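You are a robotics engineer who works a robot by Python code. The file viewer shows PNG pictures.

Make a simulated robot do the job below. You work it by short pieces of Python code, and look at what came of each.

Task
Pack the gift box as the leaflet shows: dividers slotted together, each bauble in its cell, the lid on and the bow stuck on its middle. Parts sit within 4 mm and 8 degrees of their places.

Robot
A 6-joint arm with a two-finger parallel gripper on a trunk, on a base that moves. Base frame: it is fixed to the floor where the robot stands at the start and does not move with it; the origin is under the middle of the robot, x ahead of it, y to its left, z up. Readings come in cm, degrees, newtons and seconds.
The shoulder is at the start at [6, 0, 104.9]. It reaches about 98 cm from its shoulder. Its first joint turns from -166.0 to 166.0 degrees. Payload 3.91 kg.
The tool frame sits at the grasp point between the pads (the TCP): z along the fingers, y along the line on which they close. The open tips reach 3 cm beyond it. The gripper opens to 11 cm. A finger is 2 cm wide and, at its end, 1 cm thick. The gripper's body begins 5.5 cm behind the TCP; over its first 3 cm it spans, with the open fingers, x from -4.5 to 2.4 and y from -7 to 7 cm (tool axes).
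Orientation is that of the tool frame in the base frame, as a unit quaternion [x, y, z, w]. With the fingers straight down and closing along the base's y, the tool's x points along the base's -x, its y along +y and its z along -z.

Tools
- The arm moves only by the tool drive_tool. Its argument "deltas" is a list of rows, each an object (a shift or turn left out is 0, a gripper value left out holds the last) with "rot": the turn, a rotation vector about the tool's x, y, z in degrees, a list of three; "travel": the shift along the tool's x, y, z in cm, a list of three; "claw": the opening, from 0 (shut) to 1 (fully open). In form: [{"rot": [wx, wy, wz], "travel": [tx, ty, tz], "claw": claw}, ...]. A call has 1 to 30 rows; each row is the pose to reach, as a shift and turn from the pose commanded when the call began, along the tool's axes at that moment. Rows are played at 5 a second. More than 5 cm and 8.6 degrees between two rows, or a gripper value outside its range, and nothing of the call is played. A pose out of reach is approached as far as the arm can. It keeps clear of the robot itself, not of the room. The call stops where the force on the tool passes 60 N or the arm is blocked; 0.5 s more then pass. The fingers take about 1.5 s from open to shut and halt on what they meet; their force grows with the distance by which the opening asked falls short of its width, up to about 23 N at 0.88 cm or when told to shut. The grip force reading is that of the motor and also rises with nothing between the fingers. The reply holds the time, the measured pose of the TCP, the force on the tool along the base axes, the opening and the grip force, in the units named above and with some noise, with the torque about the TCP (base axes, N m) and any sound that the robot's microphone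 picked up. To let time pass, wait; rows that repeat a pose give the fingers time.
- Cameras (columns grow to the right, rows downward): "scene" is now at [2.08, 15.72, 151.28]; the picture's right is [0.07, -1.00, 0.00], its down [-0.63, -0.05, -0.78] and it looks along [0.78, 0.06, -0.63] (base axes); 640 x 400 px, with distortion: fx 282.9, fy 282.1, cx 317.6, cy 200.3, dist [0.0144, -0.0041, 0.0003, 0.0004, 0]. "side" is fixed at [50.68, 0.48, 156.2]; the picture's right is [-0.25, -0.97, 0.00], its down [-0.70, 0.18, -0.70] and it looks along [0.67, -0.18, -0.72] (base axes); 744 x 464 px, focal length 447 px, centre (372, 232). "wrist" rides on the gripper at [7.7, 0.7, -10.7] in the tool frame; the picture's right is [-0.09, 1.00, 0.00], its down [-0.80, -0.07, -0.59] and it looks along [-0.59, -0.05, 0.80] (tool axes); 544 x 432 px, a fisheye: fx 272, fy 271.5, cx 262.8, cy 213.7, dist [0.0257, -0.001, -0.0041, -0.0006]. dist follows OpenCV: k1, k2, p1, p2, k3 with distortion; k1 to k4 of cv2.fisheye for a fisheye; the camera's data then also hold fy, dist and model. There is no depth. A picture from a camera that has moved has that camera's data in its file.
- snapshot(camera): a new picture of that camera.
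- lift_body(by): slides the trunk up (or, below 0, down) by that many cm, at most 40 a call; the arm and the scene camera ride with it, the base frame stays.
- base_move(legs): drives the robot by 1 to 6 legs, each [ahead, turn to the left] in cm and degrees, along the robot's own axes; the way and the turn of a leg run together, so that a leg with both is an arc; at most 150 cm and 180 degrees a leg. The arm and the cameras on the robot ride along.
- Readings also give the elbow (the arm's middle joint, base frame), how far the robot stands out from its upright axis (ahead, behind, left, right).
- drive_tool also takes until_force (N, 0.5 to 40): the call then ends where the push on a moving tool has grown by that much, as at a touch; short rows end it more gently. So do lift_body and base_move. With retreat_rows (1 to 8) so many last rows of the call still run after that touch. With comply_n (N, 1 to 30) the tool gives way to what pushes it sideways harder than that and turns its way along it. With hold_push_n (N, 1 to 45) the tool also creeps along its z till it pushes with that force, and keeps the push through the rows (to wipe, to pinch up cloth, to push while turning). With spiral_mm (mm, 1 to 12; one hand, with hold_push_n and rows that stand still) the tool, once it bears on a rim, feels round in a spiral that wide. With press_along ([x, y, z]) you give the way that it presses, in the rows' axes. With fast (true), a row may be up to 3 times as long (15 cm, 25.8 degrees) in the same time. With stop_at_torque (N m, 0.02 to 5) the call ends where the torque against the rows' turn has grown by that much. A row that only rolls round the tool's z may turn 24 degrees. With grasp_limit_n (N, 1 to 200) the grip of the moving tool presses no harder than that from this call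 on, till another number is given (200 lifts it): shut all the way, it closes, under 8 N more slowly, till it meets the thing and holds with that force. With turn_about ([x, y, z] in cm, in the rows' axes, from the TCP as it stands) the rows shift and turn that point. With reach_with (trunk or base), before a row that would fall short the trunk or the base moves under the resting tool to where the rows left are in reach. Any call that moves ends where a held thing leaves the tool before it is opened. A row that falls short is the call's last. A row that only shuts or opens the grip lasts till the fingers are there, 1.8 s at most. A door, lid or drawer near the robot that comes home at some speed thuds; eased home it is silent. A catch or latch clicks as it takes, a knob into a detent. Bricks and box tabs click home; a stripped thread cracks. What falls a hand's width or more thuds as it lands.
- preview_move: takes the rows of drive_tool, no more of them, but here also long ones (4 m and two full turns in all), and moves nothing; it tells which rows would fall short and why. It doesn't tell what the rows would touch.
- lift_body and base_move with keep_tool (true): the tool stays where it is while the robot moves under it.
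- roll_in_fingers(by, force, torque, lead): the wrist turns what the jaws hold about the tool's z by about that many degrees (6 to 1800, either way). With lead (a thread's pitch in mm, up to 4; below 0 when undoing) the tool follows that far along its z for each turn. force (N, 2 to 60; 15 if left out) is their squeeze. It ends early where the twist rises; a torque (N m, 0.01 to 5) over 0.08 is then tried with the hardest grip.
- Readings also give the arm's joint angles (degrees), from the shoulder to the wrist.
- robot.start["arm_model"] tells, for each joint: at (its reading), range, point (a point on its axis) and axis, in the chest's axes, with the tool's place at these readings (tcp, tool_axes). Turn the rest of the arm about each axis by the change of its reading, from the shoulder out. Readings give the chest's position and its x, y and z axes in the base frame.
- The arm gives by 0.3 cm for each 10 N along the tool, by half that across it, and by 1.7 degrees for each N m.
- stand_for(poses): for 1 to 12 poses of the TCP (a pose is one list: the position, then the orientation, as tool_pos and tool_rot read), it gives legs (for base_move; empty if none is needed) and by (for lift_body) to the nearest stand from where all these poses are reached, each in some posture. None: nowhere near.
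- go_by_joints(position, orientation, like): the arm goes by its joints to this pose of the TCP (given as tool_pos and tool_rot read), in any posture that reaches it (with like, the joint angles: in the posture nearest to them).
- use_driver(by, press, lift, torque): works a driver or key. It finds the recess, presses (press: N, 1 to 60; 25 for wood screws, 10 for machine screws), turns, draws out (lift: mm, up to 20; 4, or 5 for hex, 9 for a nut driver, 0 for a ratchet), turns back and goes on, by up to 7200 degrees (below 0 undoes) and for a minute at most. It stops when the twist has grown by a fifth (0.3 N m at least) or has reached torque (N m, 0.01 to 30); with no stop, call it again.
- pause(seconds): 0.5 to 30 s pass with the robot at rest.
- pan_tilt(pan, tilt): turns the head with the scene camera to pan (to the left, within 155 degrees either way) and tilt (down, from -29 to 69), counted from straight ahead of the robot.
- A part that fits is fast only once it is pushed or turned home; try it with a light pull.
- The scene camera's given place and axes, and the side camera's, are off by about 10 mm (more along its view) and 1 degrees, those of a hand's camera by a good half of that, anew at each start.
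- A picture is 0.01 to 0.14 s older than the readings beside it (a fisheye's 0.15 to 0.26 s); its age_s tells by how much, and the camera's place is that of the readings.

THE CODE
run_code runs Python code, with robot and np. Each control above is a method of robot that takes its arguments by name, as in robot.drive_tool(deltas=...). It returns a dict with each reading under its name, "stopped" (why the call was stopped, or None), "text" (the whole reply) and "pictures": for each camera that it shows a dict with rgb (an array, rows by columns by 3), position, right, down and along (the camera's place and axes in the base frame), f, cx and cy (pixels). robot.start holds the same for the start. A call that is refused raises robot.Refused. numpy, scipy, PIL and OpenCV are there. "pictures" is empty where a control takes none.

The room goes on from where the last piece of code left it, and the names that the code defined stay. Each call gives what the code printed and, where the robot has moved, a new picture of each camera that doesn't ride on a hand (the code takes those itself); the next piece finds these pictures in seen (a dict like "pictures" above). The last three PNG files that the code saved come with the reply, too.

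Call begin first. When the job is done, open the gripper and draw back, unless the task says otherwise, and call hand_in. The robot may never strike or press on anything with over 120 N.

Request:
begin()

```text
The code runs in /workdir/runs/start0.
clock: 0.0
tool_pos: [36.53, -31.53, 107.09]
tool_rot: [0.0, 1.0, 0.001, 0.0]
contact_force: [-0.4, -0.7, 0.7]
ft_torque: [0.0, 0.01, 0.05]
width: 11.01
grip_force: 0.0
joint angles: [45.8, 9.7, 0.0, 112.1, 0.0, 58.3, -45.8]
elbow: [13.36, -7.33, 143.51]
trunk travel left (down, up): [-47.4, 13.6]
robot x, y, heading: [0.21, 0.12, 0.3]
stands out: [42.3, 26.0, 26.3, 38.5]
chest position: [0.02, -0.01, 105.02]
chest axes: [[1.0, 0.0, -0.0001], [0.0, 1.0, 0.0], [0.0001, 0.0, 1.0]]
head pan, tilt: [4.2, 38.9]
at 0 s; pictures: scene, side
```

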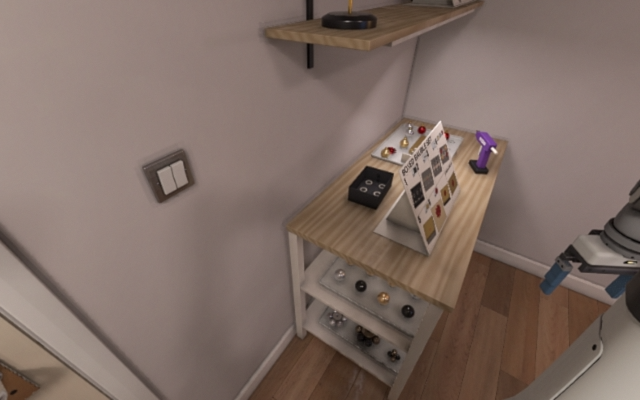

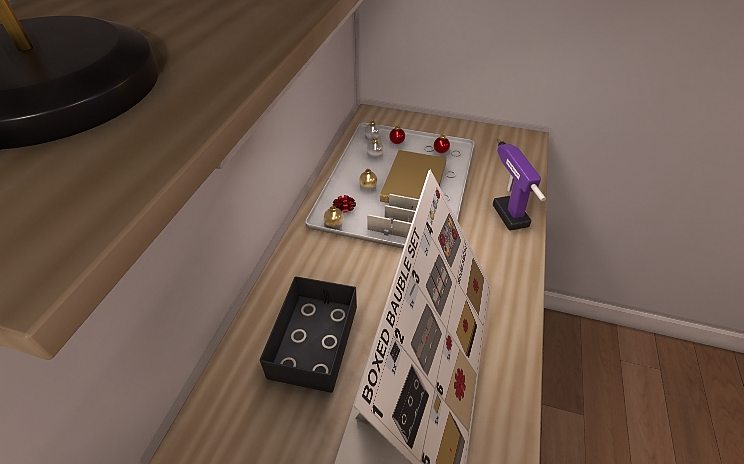

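```python
import numpy as np, cv2
from PIL import Image
st=robot.start
print({k:v for k,v in st.items() if k not in('pictures','text')})
for k,p in st['pictures'].items():
    print(k,{a:b for a,b in p.items() if a!='rgb'})
    Image.fromarray(p['rgb']).save(f'{k}0.png')
im=Image.fromarray(st['pictures']['side']['rgb']).crop((230,90,570,464)).resize((1020,1122),Image.LANCZOS); im.save('a.png')
im=Image.fromarray(st['pictures']['scene']['rgb']).crop((270,100,530,400)).resize((1040,1200),Image.LANCZOS); im.save('b.png')
r=robot.snapshot(camera='wrist')
print(r.keys())
Image.fromarray(r['pictures']['wrist']['rgb']).save('c.png')
print({a:b for a,b in r['pictures']['wrist'].items() if a!='rgb'})
```

```text
{'stopped': None, 'clock': 0.0, 'tool_pos': [36.53, -31.53, 107.09], 'tool_rot': [0.0, 1.0, 0.001, 0.0], 'contact_force': [-0.4, -0.7, 0.7], 'ft_torque': [0.0, 0.01, 0.05], 'width': 11.01, 'grip_force': 0.0, 'joint angles': [45.8, 9.7, 0.0, 112.1, 0.0, 58.3, -45.8], 'elbow': [13.36, -7.33, 143.51], 'trunk travel left (down, up)': [-47.4, 13.6], 'robot x, y, heading': [0.21, 0.12, 0.3], 'stands out': [42.3, 26.0, 26.3, 38.5], 'chest position': [0.02, -0.01, 105.02], 'chest axes': [[1.0, 0.0, -0.0001], [0.0, 1.0, 0.0], [0.0001, 0.0, 1.0]], 'head pan, tilt': [4.2, 38.9], 'arm_model': {'at': [45.83, 9.69, 0.0, 112.05, -0.01, 58.26, -45.84], 'range': [[-164.0, 164.0], [-84.0, 118.0], [0.0, 0.0], [2.0, 147.0], [-164.0, 164.0], [-115.0, 115.0], [-172.0, 172.0]], 'point': [[5.99, 0.0, -15.98], [5.99, 0.0, 0.02], [7.4, -1.45, 11.84], [13.28, -7.5, 38.81], [21.68, -16.15, 35.8], [36.59, -31.5, 22.56], [36.59, -31.5, 15.56]], 'axis': [[0.0001, 0.0, -1.0], [0.7173, 0.6967, 0.0], [0.0, 0.0, 0.0], [0.7173, 0.6967, 0.0], [0.5926, -0.6101, -0.526], [0.7173, 0.6968, 0.0], [0.0, -0.0001,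 -1.0]], 'slides': [False, False, False, False, False, False, False], 'tcp': [36.59, -31.5, 2.06], 'tool_axes': [[-1.0, -0.0001, 0.0], [-0.0001, 1.0, -0.0001], [0.0, -0.0001, -1.0]]}}
scene {'position': array([  2.08,  15.72, 151.28]), 'right': array([ 0.0739, -0.9973,  0.    ]), 'down': array([-0.626 , -0.0464, -0.7785]), 'along': array([ 0.7763,  0.0575, -0.6277]), 'f': 282.9, 'cx': 317.6, 'cy': 200.3, 'fy': 282.1, 'dist': array([ 0.0144, -0.0041,  0.0003,  0.0004,  0.    ]), 'model': 'radial', 'age_s': 0.036}
wrist {'position': array([ 28.85, -30.88, 117.63]), 'right': array([0.0867, 0.9962, 0.0023]), 'down': array([ 0.8016, -0.0711,  0.5937]), 'along': array([ 0.5916, -0.0496, -0.8047]), 'f': 272.0, 'cx': 262.8, 'cy': 213.7, 'fy': 271.5, 'dist': array([ 0.0257, -0.001 , -0.0041, -0.0006]), 'model': 'fisheye', 'age_s': 0.232}
side {'position': array([ 50.68,   0.48, 156.2 ]), 'right': array([-0.2522, -0.9677,  0.    ]), 'down': array([-0.6957,  0.1813, -0.6951]), 'along': array([ 0.6726, -0.1753, -0.719 ]), 'f': 447.4, 'cx': 372.0, 'cy': 232.0, 'age_s': 0.035}
dict_keys(['stopped', 'text', 'taken', 'pictures'])
{'position': array([ 28.85, -30.88, 117.63]), 'right': array([0.0867, 0.9962, 0.0023]), 'down': array([ 0.8016, -0.0711,  0.5937]), 'along': array([ 0.5916, -0.0496, -0.8047]), 'f': 272.0, 'cx': 262.8, 'cy': 213.7, 'fy': 271.5, 'dist': array([ 0.0257, -0.001 , -0.0041, -0.0006]), 'model': 'fisheye', 'age_s': 0.232}
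at 0 s; pictures: a.png, b.png, c.png
```

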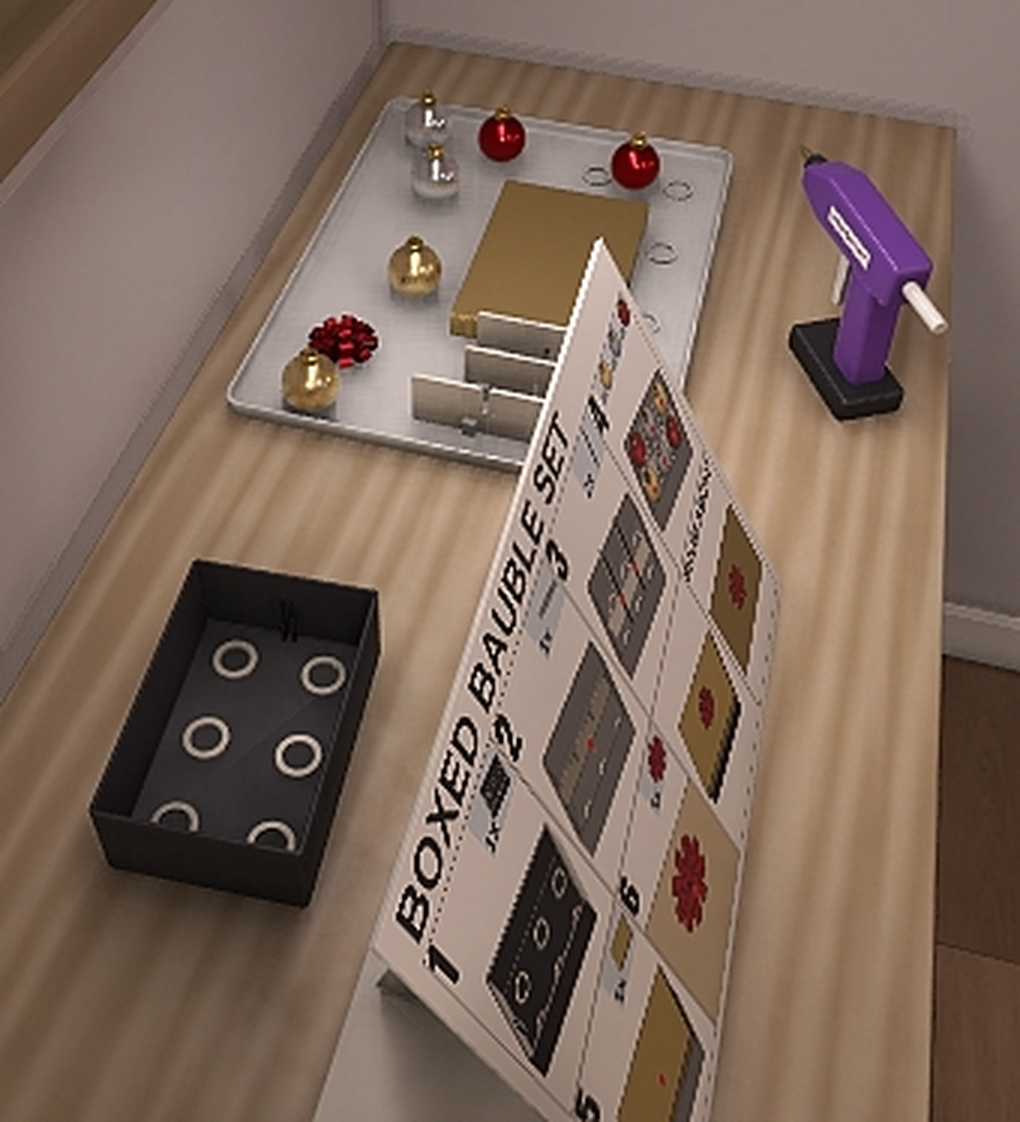

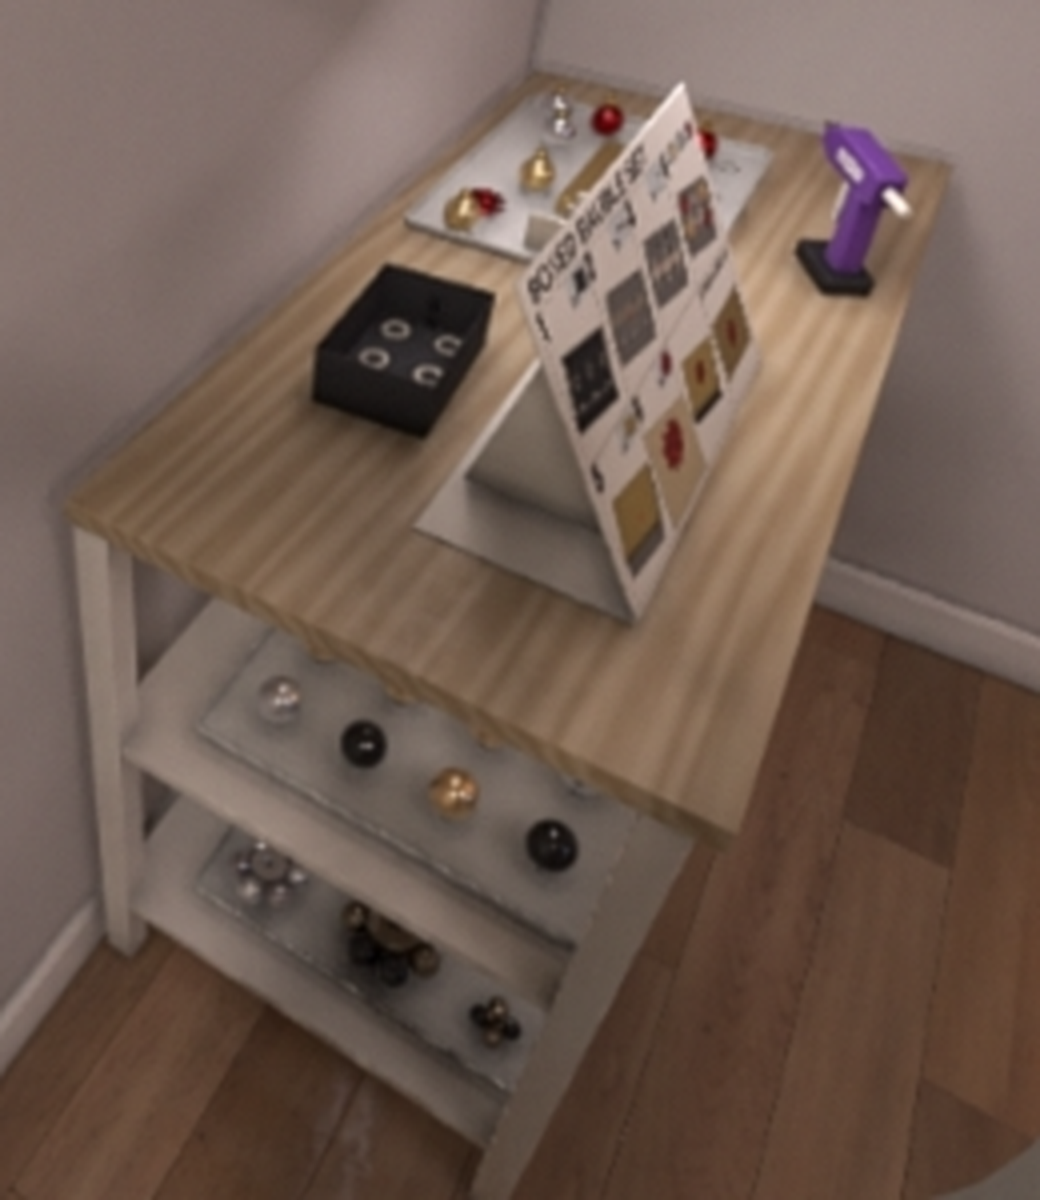

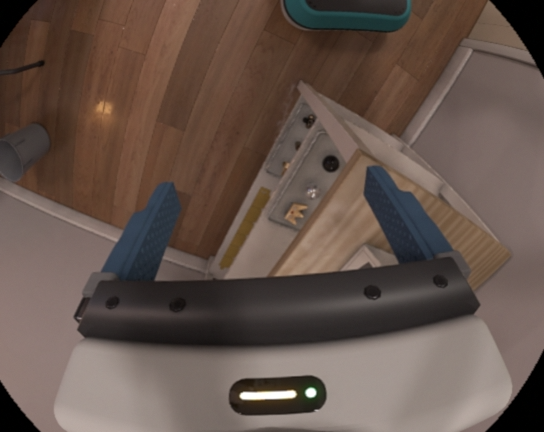

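```python
from scipy.spatial.transform import Rotation as Rot
np.set_printoptions(precision=2,suppress=True,linewidth=150)
def Kof(p): return np.array([[p['f'],0,p['cx']],[0,p.get('fy',p['f']),p['cy']],[0,0,1.]])
def Rof(p): return np.stack([p['right'],p['down'],p['along']],1)
def ray(p,uv):
    uv=np.array(uv,float).reshape(-1,1,2)
    m=p.get('model')
    if m=='fisheye': n=cv2.fisheye.undistortPoints(uv,Kof(p),np.array(p['dist'],float))
    elif m=='radial': n=cv2.undistortPoints(uv,Kof(p),np.array(p['dist'],float))
    else: n=cv2.undistortPoints(uv,Kof(p),None)
    n=n.reshape(-1,2); d=np.c_[n,np.ones(len(n))]@Rof(p).T
    d/=np.linalg.norm(d,axis=1)[:,None]
    return d[0] if len(d)==1 else d
def proj(p,X):
    X=np.array(X,float).reshape(-1,3); c=(X-p['position'])@Rof(p)
    m=p.get('model')
    if m=='fisheye':
        r=np.hypot(c[:,0],c[:,1])+1e-12; th=np.arctan2(r,c[:,2]); k=p['dist']
        td=th*(1+k[0]*th**2+k[1]*th**4+k[2]*th**6+k[3]*th**8)
        u=np.c_[p['f']*td*c[:,0]/r+p['cx'],p['fy']*td*c[:,1]/r+p['cy']]
    else:
        u,_=cv2.projectPoints(c.reshape(-1,1,3),np.zeros(3),np.zeros(3),Kof(p),np.array(p['dist'],float) if m else None); u=u.reshape(-1,2)
    return u[0] if len(u)==1 else u
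def onz(p,uv,z):
    d=np.atleast_2d(ray(p,uv)); X=p['position']+d*((z-p['position'][2])/d[:,2])[:,None]
    return X[0] if len(X)==1 else X
def tri(obs):
    A=np.zeros((3,3));b=np.zeros(3)
    for p,uv in obs:
        d=ray(p,uv);M=np.eye(3)-np.outer(d,d);A+=M;b+=M@p['position']
    X=np.linalg.solve(A,b)
    return X,[round(float(np.linalg.norm(proj(p,X)-np.array(uv))),1) for p,uv in obs]
sc0=st['pictures']['scene'];sd0=st['pictures']['side'];w0=r['pictures']['wrist']
A=lambda x,y:(230+x/3,90+y/3); B=lambda x,y:(270+x/4,100+y/4)
for n,a,b in [('far left',A(393,42),B(538,72)),('far right',A(955,127),B(953,157)),('box fl',A(195,560),B(385,268)),('box fr',A(378,590),B(494,292)),('box nl',A(90,808),B(315,347)),('leaf top',A(600,237),B(683,82)),('leaf top2',A(373,948),B(515,278)),('tray nl',A(228,402),B(405,218)),('tray fr',A(733,152),B(772,152)),('red',A(502,138),B(607,119)),('gun',A(940,325),B(905,210))]:
    print(n,*tri([(sd0,a),(sc0,b)]))
print('nr',*tri([(sc0,B(738,825)),(w0,(358,150))]))
print('nl',*tri([(sc0,B(65,505)),(w0,(511,254))]))
ims=[]
for pan,tilt in [(-50,45),(-110,45),(150,45),(70,45)]:
    q=robot.pan_tilt(pan=pan,tilt=tilt)
    ims.append(q['pictures']['scene'] if 'scene' in q['pictures'] else robot.snapshot(camera='scene')['pictures']['scene'])
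look0=ims
Image.fromarray(np.vstack([np.hstack([ims[0]['rgb'],ims[1]['rgb']]),np.hstack([ims[2]['rgb'],ims[3]['rgb']])])).save('a.png')
robot.pan_tilt(pan=-15,tilt=20);
```

```text
far left [187.88 -30.    75.15] [3.7, 2.0]
far right [142.49 -73.37  84.59] [5.5, 3.4]
box fl [110.     1.74  84.09] [2.1, 1.0]
box fr [102.95  -9.18  86.07] [3.7, 1.8]
box nl [92.02  9.88 85.95] [1.9, 0.9]
leaf top [109.39 -24.58 106.84] [4.8, 2.4]
leaf top2 [ 70.83  -2.39 108.09] [3.5, 1.4]
tray nl [129.57  -2.72  79.35] [3.1, 1.5]
tray fr [148.43 -53.9   81.44] [5.6, 3.3]
red [157.17 -33.63  81.18] [4.4, 2.4]
gun [108.34 -49.62  94.81] [6.0, 3.5]
nr [ 45.62 -17.81  81.22] [2.0, 3.2]
nl [73.95 32.1  81.44] [1.8, 2.4]
at 11 s; pictures: scene, side, a.png
```

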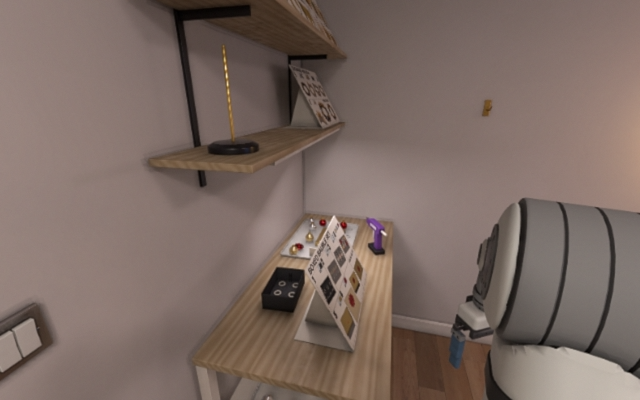

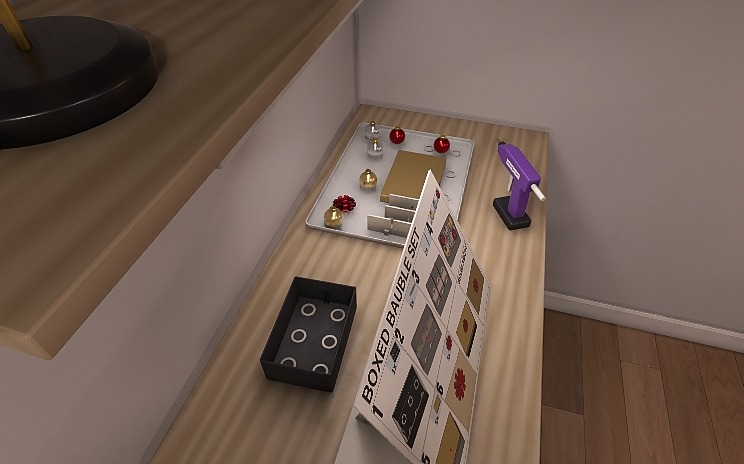

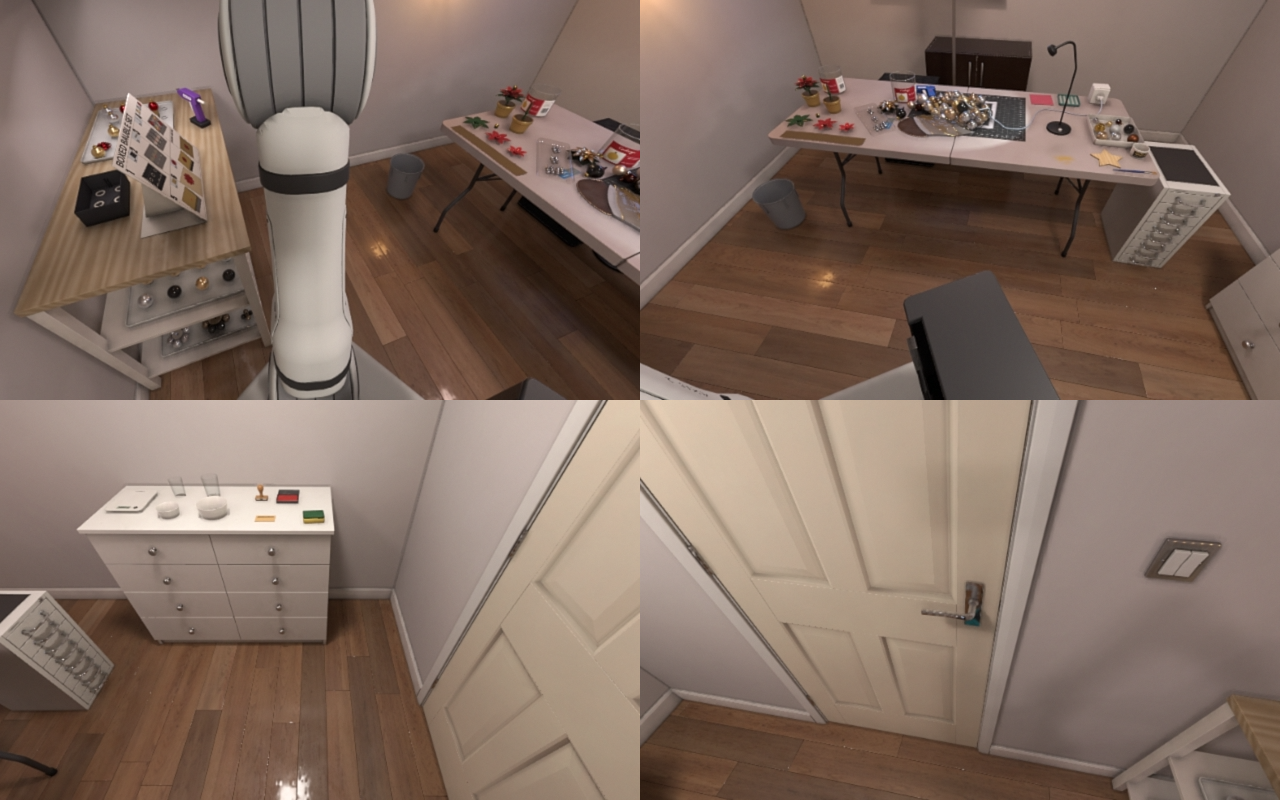

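```python
O=np.array([45.6,-17.8,0]); TH=np.radians(-30)
U=np.array([np.cos(TH),np.sin(TH),0]);V=np.array([-np.sin(TH),np.cos(TH),0]);Z=np.array([0,0,1.])
RT=np.stack([U,V,Z],1)
toT=lambda X:(np.array(X,float)-O)@RT
frT=lambda X:np.array(X,float)@RT.T+O
s1=seen['scene']
for n,a,b in [('shelf nr top',(371,40),(252,165)),('shelf nl',(265,30),(149,159))]:
    X,e=tri([(sc0,a),(s1,b)]);print(n,toT(X),e)
X,e=tri([(sc0,(370,49)),(s1,(252,172)),(sd0,(50,359))]);print('shelf nr bottom',toT(X),e)
X,e=tri([(s1,(344,122)),(sc0,(484,1))]);print('shelf far',toT(X),e)
print('shelf far',toT(onz(s1,(344,125),X[2])))
for uv in [(443,123),(640,268)]: print('folding',toT(onz(look0[0],uv,75)))
for uv in [(768-640,137),(1157-640,183)]: print('folding',toT(onz(look0[1],uv,75)))
print('bin',toT(onz(look0[0],(402,197),0)))
print('wall',toT(onz(look0[0],(350,163),0)),toT(onz(look0[0],(245,192),0)))
for uv in [(213,90),(250,245),(14,309),(97,101)]: print('table',toT(onz(look0[0],uv,81.3)))
for uv in [(549,129),(540,464),(361,103),(152,464)]: print('table side',toT(onz(sd0,uv,81.3)))
print(toT([0,0,0]))
```

```text
shelf nr top [ -1.14  31.97 141.74] [0.3, 0.2]
shelf nl [  2.81  61.36 140.57] [0.3, 0.2]
shelf nr bottom [  0.25  32.79 139.98] [1.0, 0.5, 3.7]
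shelf far [113.26  33.09 141.17] [0.6, 0.8]
shelf far [ 97.68  30.56 141.17]
folding [  48.   -107.23   75.  ]
folding [ -43.25 -108.25   75.  ]
folding [  49.78 -108.18   75.  ]
folding [-124.26 -104.92   75.  ]
bin [  68.89 -114.18    0.  ]
wall [120.9  -94.75   0.  ] [115.2   -3.08   0.  ]
table [114.03   0.32  81.3 ]
table [ 0.14  0.39 81.3 ]
table [ 0.87 58.56 81.3 ]
table [120.45  58.88  81.3 ]
table side [120.51  -2.13  81.3 ]
table side [23.73 -0.82 81.3 ]
table side [119.97  56.39  81.3 ]
table side [ 7.76 57.2  81.3 ]
[-48.39  -7.38   0.  ]
at 11 s; pictures: none, as the robot has not moved
```

```python
def show(q,keys=('tool_pos','tool_rot','contact_force','width','grip_force','stopped')):
    print({k:q.get(k) for k in keys})
def baseT(q):
    x,y,h=q['robot x, y, heading']; return np.r_[toT([x,y,0])[:2],h+30]
wrap=lambda a:(a+180)%360-180
q=robot.base_move(legs=[[0,-93],[50,0],[0,63],[70,0],[0,90]])
print(q['text']); print(baseT(q))
q=robot.pan_tilt(pan=-5,tilt=38)
```

```text
clock: 30.2
tool_pos: [102.89, -71.03, 107.04]
tool_rot: [-0.493, 0.87, 0.001, 0.0]
contact_force: [0.2, 1.2, 0.3]
ft_torque: [-0.03, -0.02, 0.01]
width: 11.01
grip_force: 0.1
joint angles: [45.9, 9.7, 0.0, 112.0, 0.1, 58.3, -45.9]
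elbow: [70.21, -78.7, 143.44]
trunk travel left (down, up): [-47.4, 13.6]
robot x, y, heading: [57.12, -86.29, 59.1]
stands out: [42.4, 26.0, 26.3, 38.5]
chest position: [57.01, -86.38, 104.99]
chest axes: [[0.5129, 0.8584, -0.0003], [-0.8584, 0.5129, 0.0001], [0.0002, 0.0002, 1.0]]
head pan, tilt: [-15.0, 20.0]
[ 44.22 -53.55  89.1 ]
at 31 s; pictures: scene, side
```

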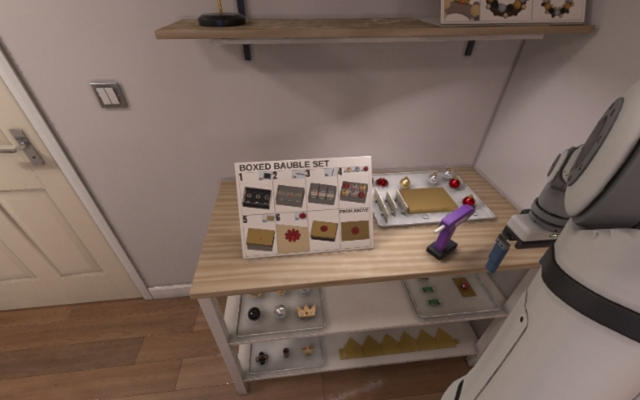

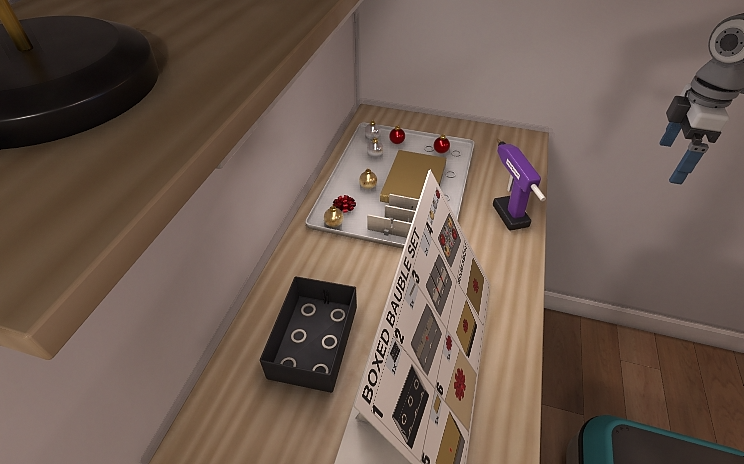

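```python
last=q
def upd(q):
    global last
    if 'tool_pos' in q: last=q
    return q
def cur():
    return toT(last['tool_pos']), RT.T@Rot.from_quat(last['tool_rot']).as_matrix()
def RD(yaw=90,tilt=0,roll=0):
    # fingers down in table axes; tool -x points to table heading yaw; tilt swings fingers toward that heading
    R0=np.array([[-1,0,0],[0,1,0],[0,0,-1.]])
    return Rot.from_euler('z',yaw,degrees=True).as_matrix()@Rot.from_euler('y',-tilt,degrees=True).as_matrix()@Rot.from_euler('x',roll,degrees=True).as_matrix()@R0
def mkrows(way,step=3.0,astep=6.0,claw=None,start=None):
    p0,R0=start if start is not None else cur(); rows=[]; pp,RR=p0,R0
    for p,R in way:
        p=np.array(p,float); R=RR if R is None else R
        rv=Rot.from_matrix(RR.T@R).as_rotvec()
        n=int(max(1,np.ceil(np.linalg.norm(p-pp)/step),np.ceil(np.degrees(np.linalg.norm(rv))/astep)))
        for i in range(1,n+1):
            pi=pp+(p-pp)*i/n; Ri=RR@Rot.from_rotvec(rv*i/n).as_matrix()
            rows.append((pi,Ri))
        pp,RR=p,R
    return rows
def todelta(rows,start,claw=None):
    p0,R0=start; out=[]
    for pi,Ri in rows:
        d={'travel':[float(x) for x in R0.T@(pi-p0)],'rot':[float(x) for x in Rot.from_matrix(R0.T@Ri).as_rotvec(degrees=True)]}
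        if claw is not None: d['claw']=float(claw)
        out.append(d)
    return out
def move(p,R=None,step=3.0,astep=6.0,claw=None,via=(),**kw):
    rows=mkrows(list(via)+[(p,R)],step,astep)
    while rows:
        ch,rows=rows[:30],rows[30:]
        q=upd(robot.drive_tool(deltas=todelta(ch,cur(),claw),**kw))
        if q['stopped']: print('STOP',q['stopped']); break
    return q
def prev(way):
    rows=mkrows(way,15,30)[:30]
    return robot.preview_move(deltas=todelta(rows,cur()))['text']
def state():
    p,R=cur(); print('T',p,'z',R[:,2],'y',R[:,1],'F',np.array(last['contact_force'])@RT,'w',last['width'],last['grip_force'],'J',last['joint angles'],'elb',toT(last['elbow']))
def snap(cam='wrist'):
    p=dict(robot.snapshot(camera=cam)['pictures'][cam])
    return camT(p)
def camT(p):
    p=dict(p); p['position']=toT(p['position'])
    for k in('right','down','along'): p[k]=np.array(p[k])@RT
    p['tool']=cur()
    return p
def wsnap():
    upd(robot.pause(seconds=0.5)); return snap()
CAM=np.array([7.7,0.7,-10.7])
def save(a,name='a.png',s=1):
    im=Image.fromarray(a)
    if s!=1: im=im.resize((int(im.width*s),int(im.height*s)),Image.LANCZOS)
    im.save(name)
state()
R=RD(90,42); nrm=np.array([0,-0.85,0.52]); c=np.array([36,18,94.])+nrm*30
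p=c-R@CAM; print(p)
print(prev([(p,R)]))
```

```text
T [ 76.21 -17.46 107.05] z [-0.  0. -1.] y [-1.    0.02  0.  ] F [-0.39  0.47 -0.1 ] w 11.01 0.1 J [45.9, 9.7, 0.0, 112.0, 0.1, 58.3, -45.9] elb [ 51.76 -40.44 143.44]
[ 36.7    5.38 106.8 ]
every row is in reach
at 31 s; pictures: scene, side
```

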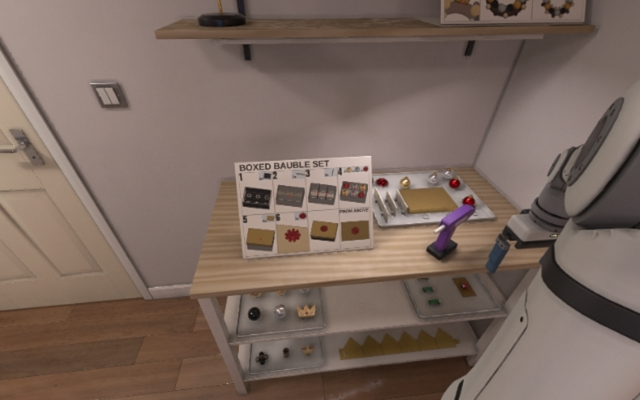

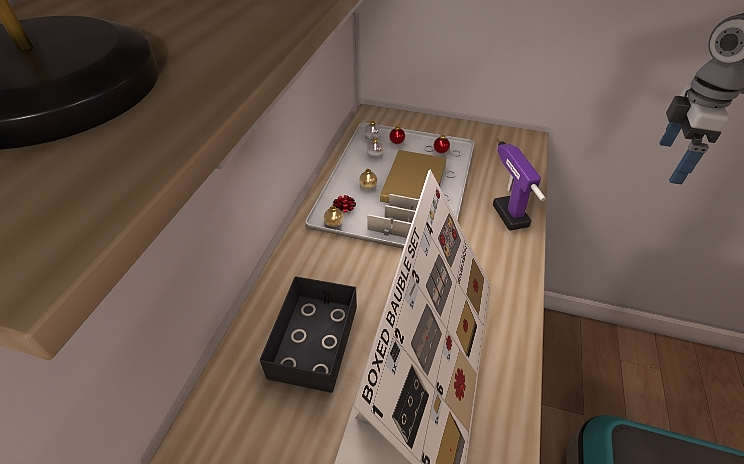

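```python
move(p,R,via=[([50,-8,110],RD(90,30))]); state()
L0=wsnap(); save(L0['rgb'][::-1,::-1].copy(),'a.png',2)
```

```text
T [ 36.77   5.26 106.9 ] z [-0.    0.67 -0.74] y [-1. -0.  0.] F [ 0.01 -0.22  0.2 ] w 11.01 0.1 J [-11.6, 8.7, 0.0, 122.8, -45.3, 9.9, 53.0] elb [ 42.55 -38.   144.17]
at 36 s; pictures: scene, side, a.png
```

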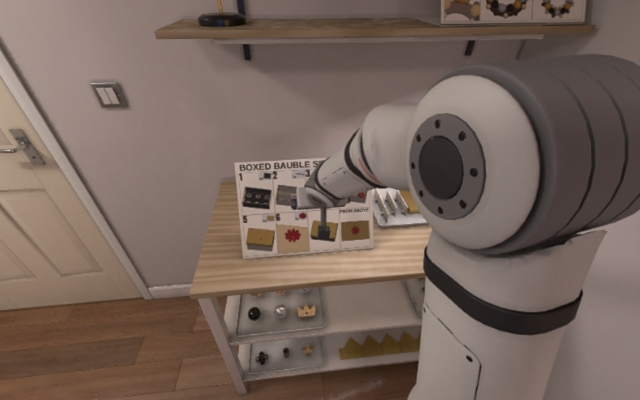

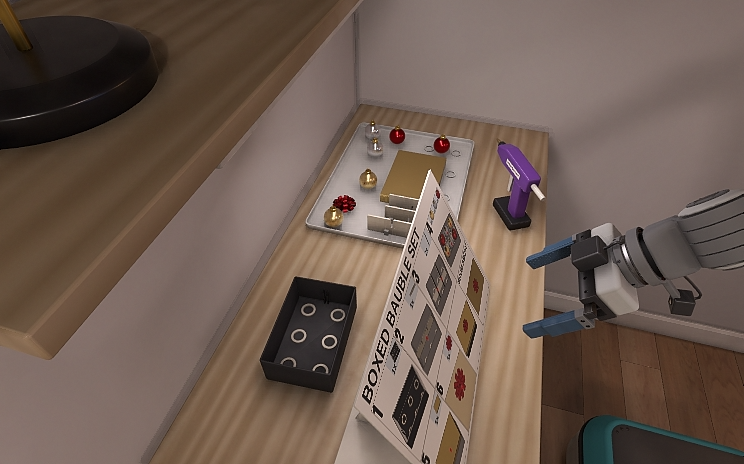

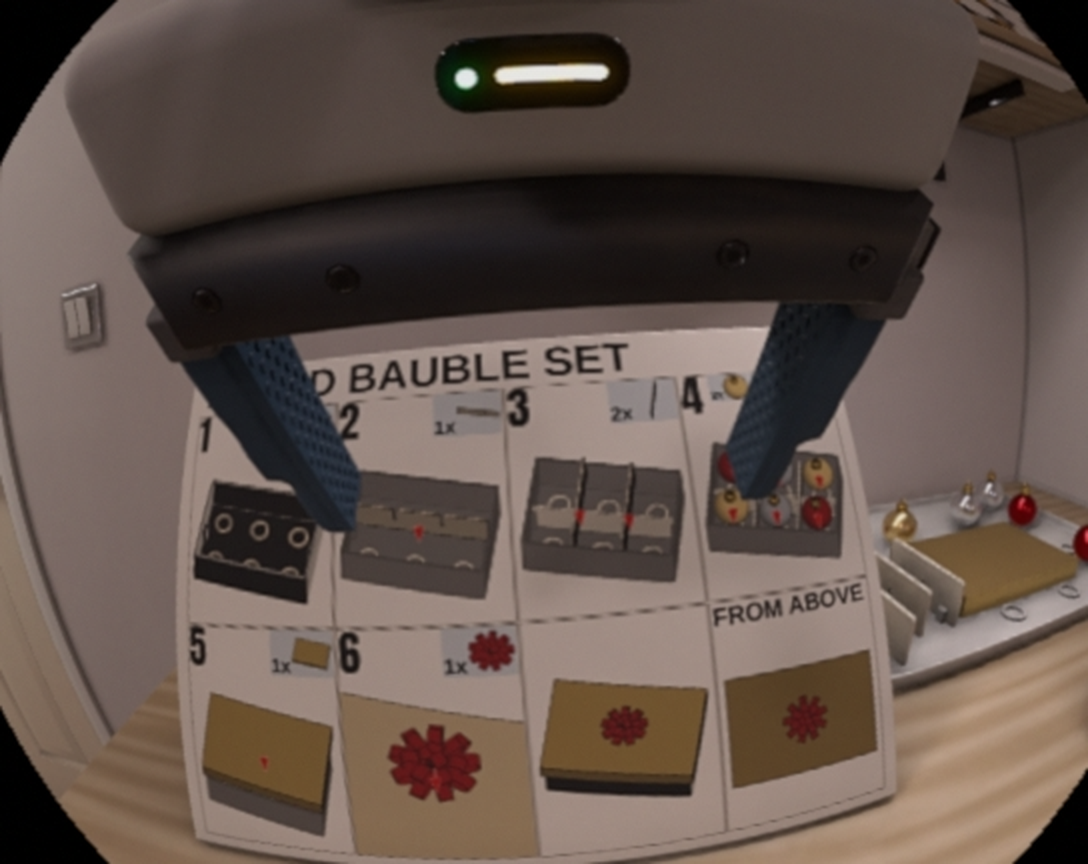

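```python
def F2(x,y,s=2): return (543-(x/s-0.5+0.5/s), 431-(y/s-0.5+0.5/s))
sT=camT(seen['scene']); sdT=camT(sd0); sc0T=camT(sc0)
for n,obs in [('bl',[(L0,F2(197,838)),(sT,(244,259)),(sc0T,B(635,620))]),('br',[(L0,F2(896,795)),(sT,(374,248)),(sdT,(490,289))]),('tl',[(sT,(234.5,163.5)),(sc0T,B(515,278)),(sdT,A(373,948))]),('tr',[(sT,(372,155.5)),(sc0T,B(683,82)),(sdT,A(600,237))])]:
    print(n,*tri(obs))
```

```text
bl [13.12 10.88 81.81] [1.9, 2.6, 2.2]
br [55.02  9.75 82.62] [4.9, 1.0, 1.4]
tl [ 13.44  25.62 108.18] [3.3, 2.3, 7.0]
tr [ 55.61  25.55 108.23] [2.0, 2.5, 7.0]
at 36 s; pictures: none, as the robot has not moved
```

```python
Lb=np.array([13.2,10.3,82.]);Lup=np.array([0,15.2,26.2]);Lh=np.linalg.norm(Lup);Lup/=Lh;Ln=np.array([0,-Lup[2],Lup[1]])
def rect(p,o,ex,ey,w,h,s):
    xs,ys=np.meshgrid(np.arange(int(w*s))/s,np.arange(int(h*s))/s)
    P=np.array(o)+xs[...,None]*np.array(ex)+ys[...,None]*np.array(ey)
    uv=proj(p,P.reshape(-1,3)).reshape(*xs.shape,2).astype(np.float32)
    return cv2.remap(p['rgb'],uv[...,0],uv[...,1],cv2.INTER_CUBIC)
Ls=[];outs=[]
for u in (29,39.5,50):
    c=Lb+Lup*21+Ln*20; c[0]=u
    R=RD(90,42); move(c-R@CAM,R); p=wsnap(); Ls.append(p)
    o=Lb+Lup*29; o[0]=u-7
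    outs.append(rect(p,o,[1,0,0],-Lup,14,16,50))
state()
save(np.hstack(outs[:2]),'a.png'); save(outs[2],'b.png',1.4)
```

```text
T [ 50.63  16.71 107.39] z [-0.    0.67 -0.75] y [-1. -0.  0.] F [ 0.49  0.75 -0.7 ] w 11.01 0.1 J [6.3, 21.9, 0.0, 102.9, 19.6, 14.3, -24.4] elb [ 46.79 -29.48 140.34]
at 42 s; pictures: scene, side, a.png, b.png
```

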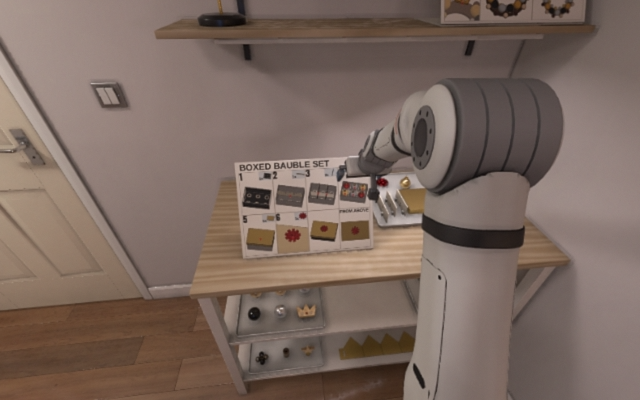

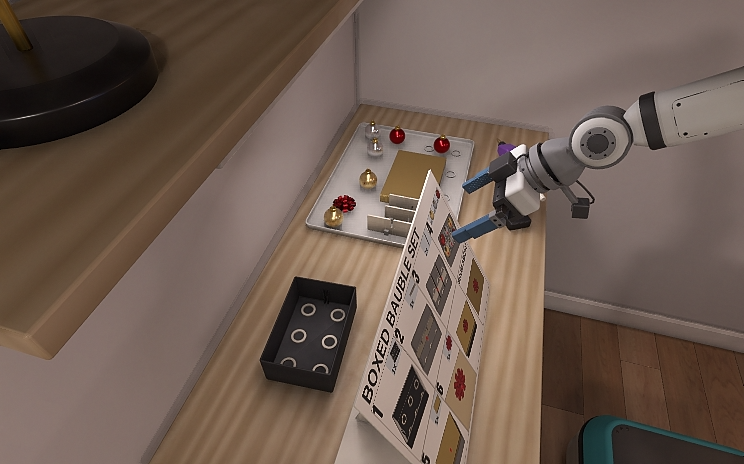

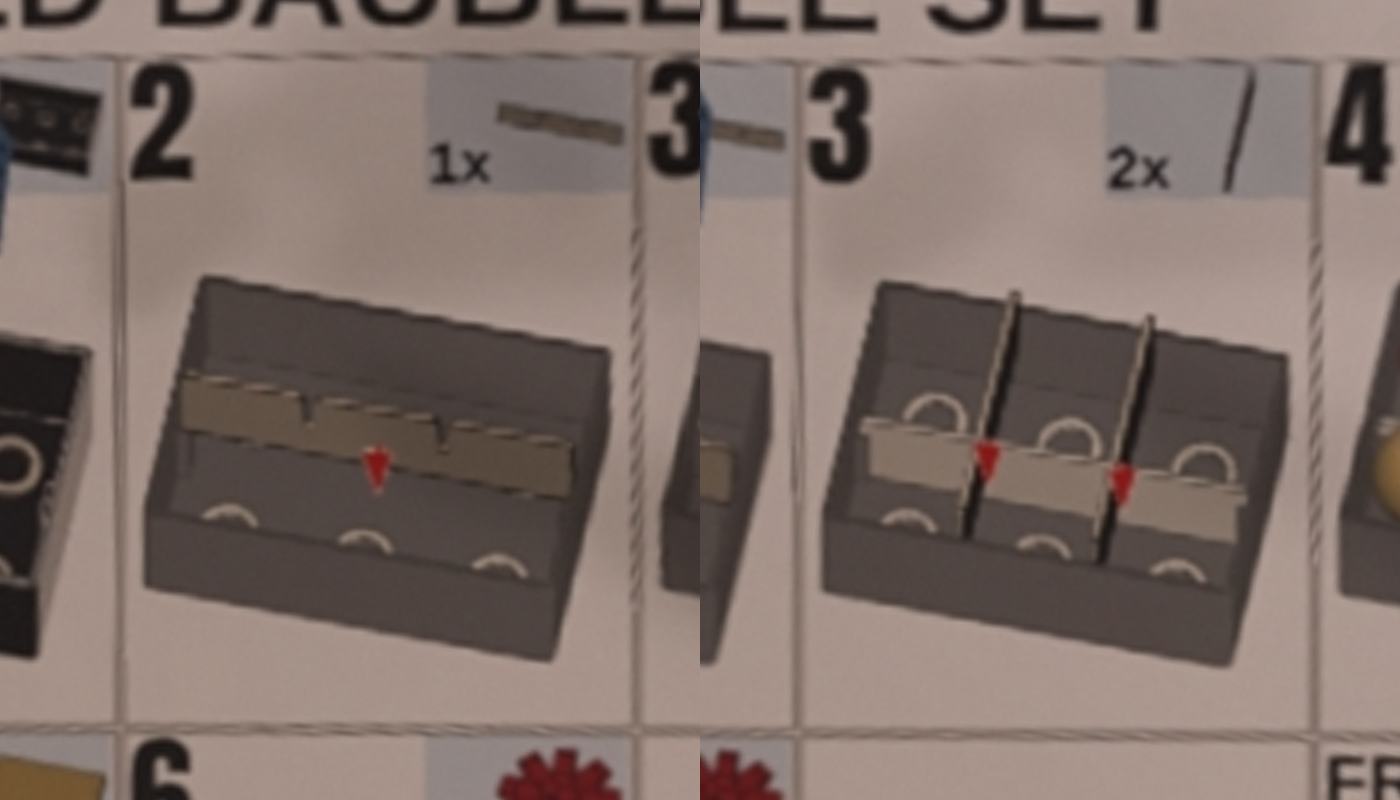

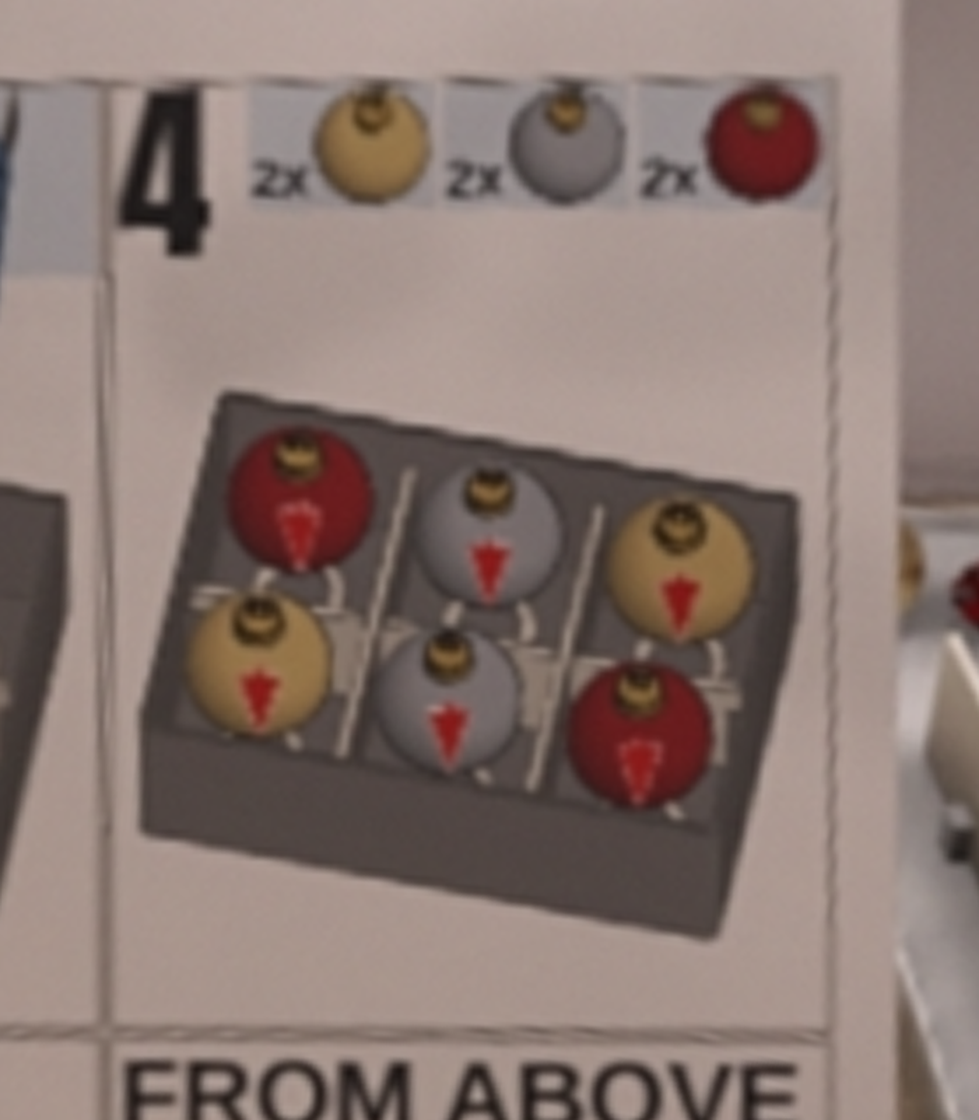

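```python
outs=[]
for u,h in ((45,9),(29,9),(19,9),(19,21)):
    c=Lb+Lup*h+Ln*20; c[0]=u
    R=RD(90,42); move(c-R@CAM,R); p=wsnap(); Ls.append(p)
    o=Lb+Lup*(h+7); o[0]=u-7
    w=14
    if u==45: o[0]=u-11.5; w=23
    outs.append(rect(p,o,[1,0,0],-Lup,w,16,50))
state()
save(np.hstack([outs[2],outs[1]]),'a.png'); save(outs[0],'b.png'); save(outs[3],'c.png')
```

```text
T [42.45 10.88 98.07] z [-0.03  0.66 -0.75] y [-1.   -0.03  0.02] F [-0.15 -0.55  0.2 ] w 11.01 0.1 J [-2.3, 23.2, 0.0, 118.8, 164.4, 3.7, -163.7] elb [ 43.84 -28.17 140.31]
at 48 s; pictures: scene, side, a.png, b.png, c.png
```

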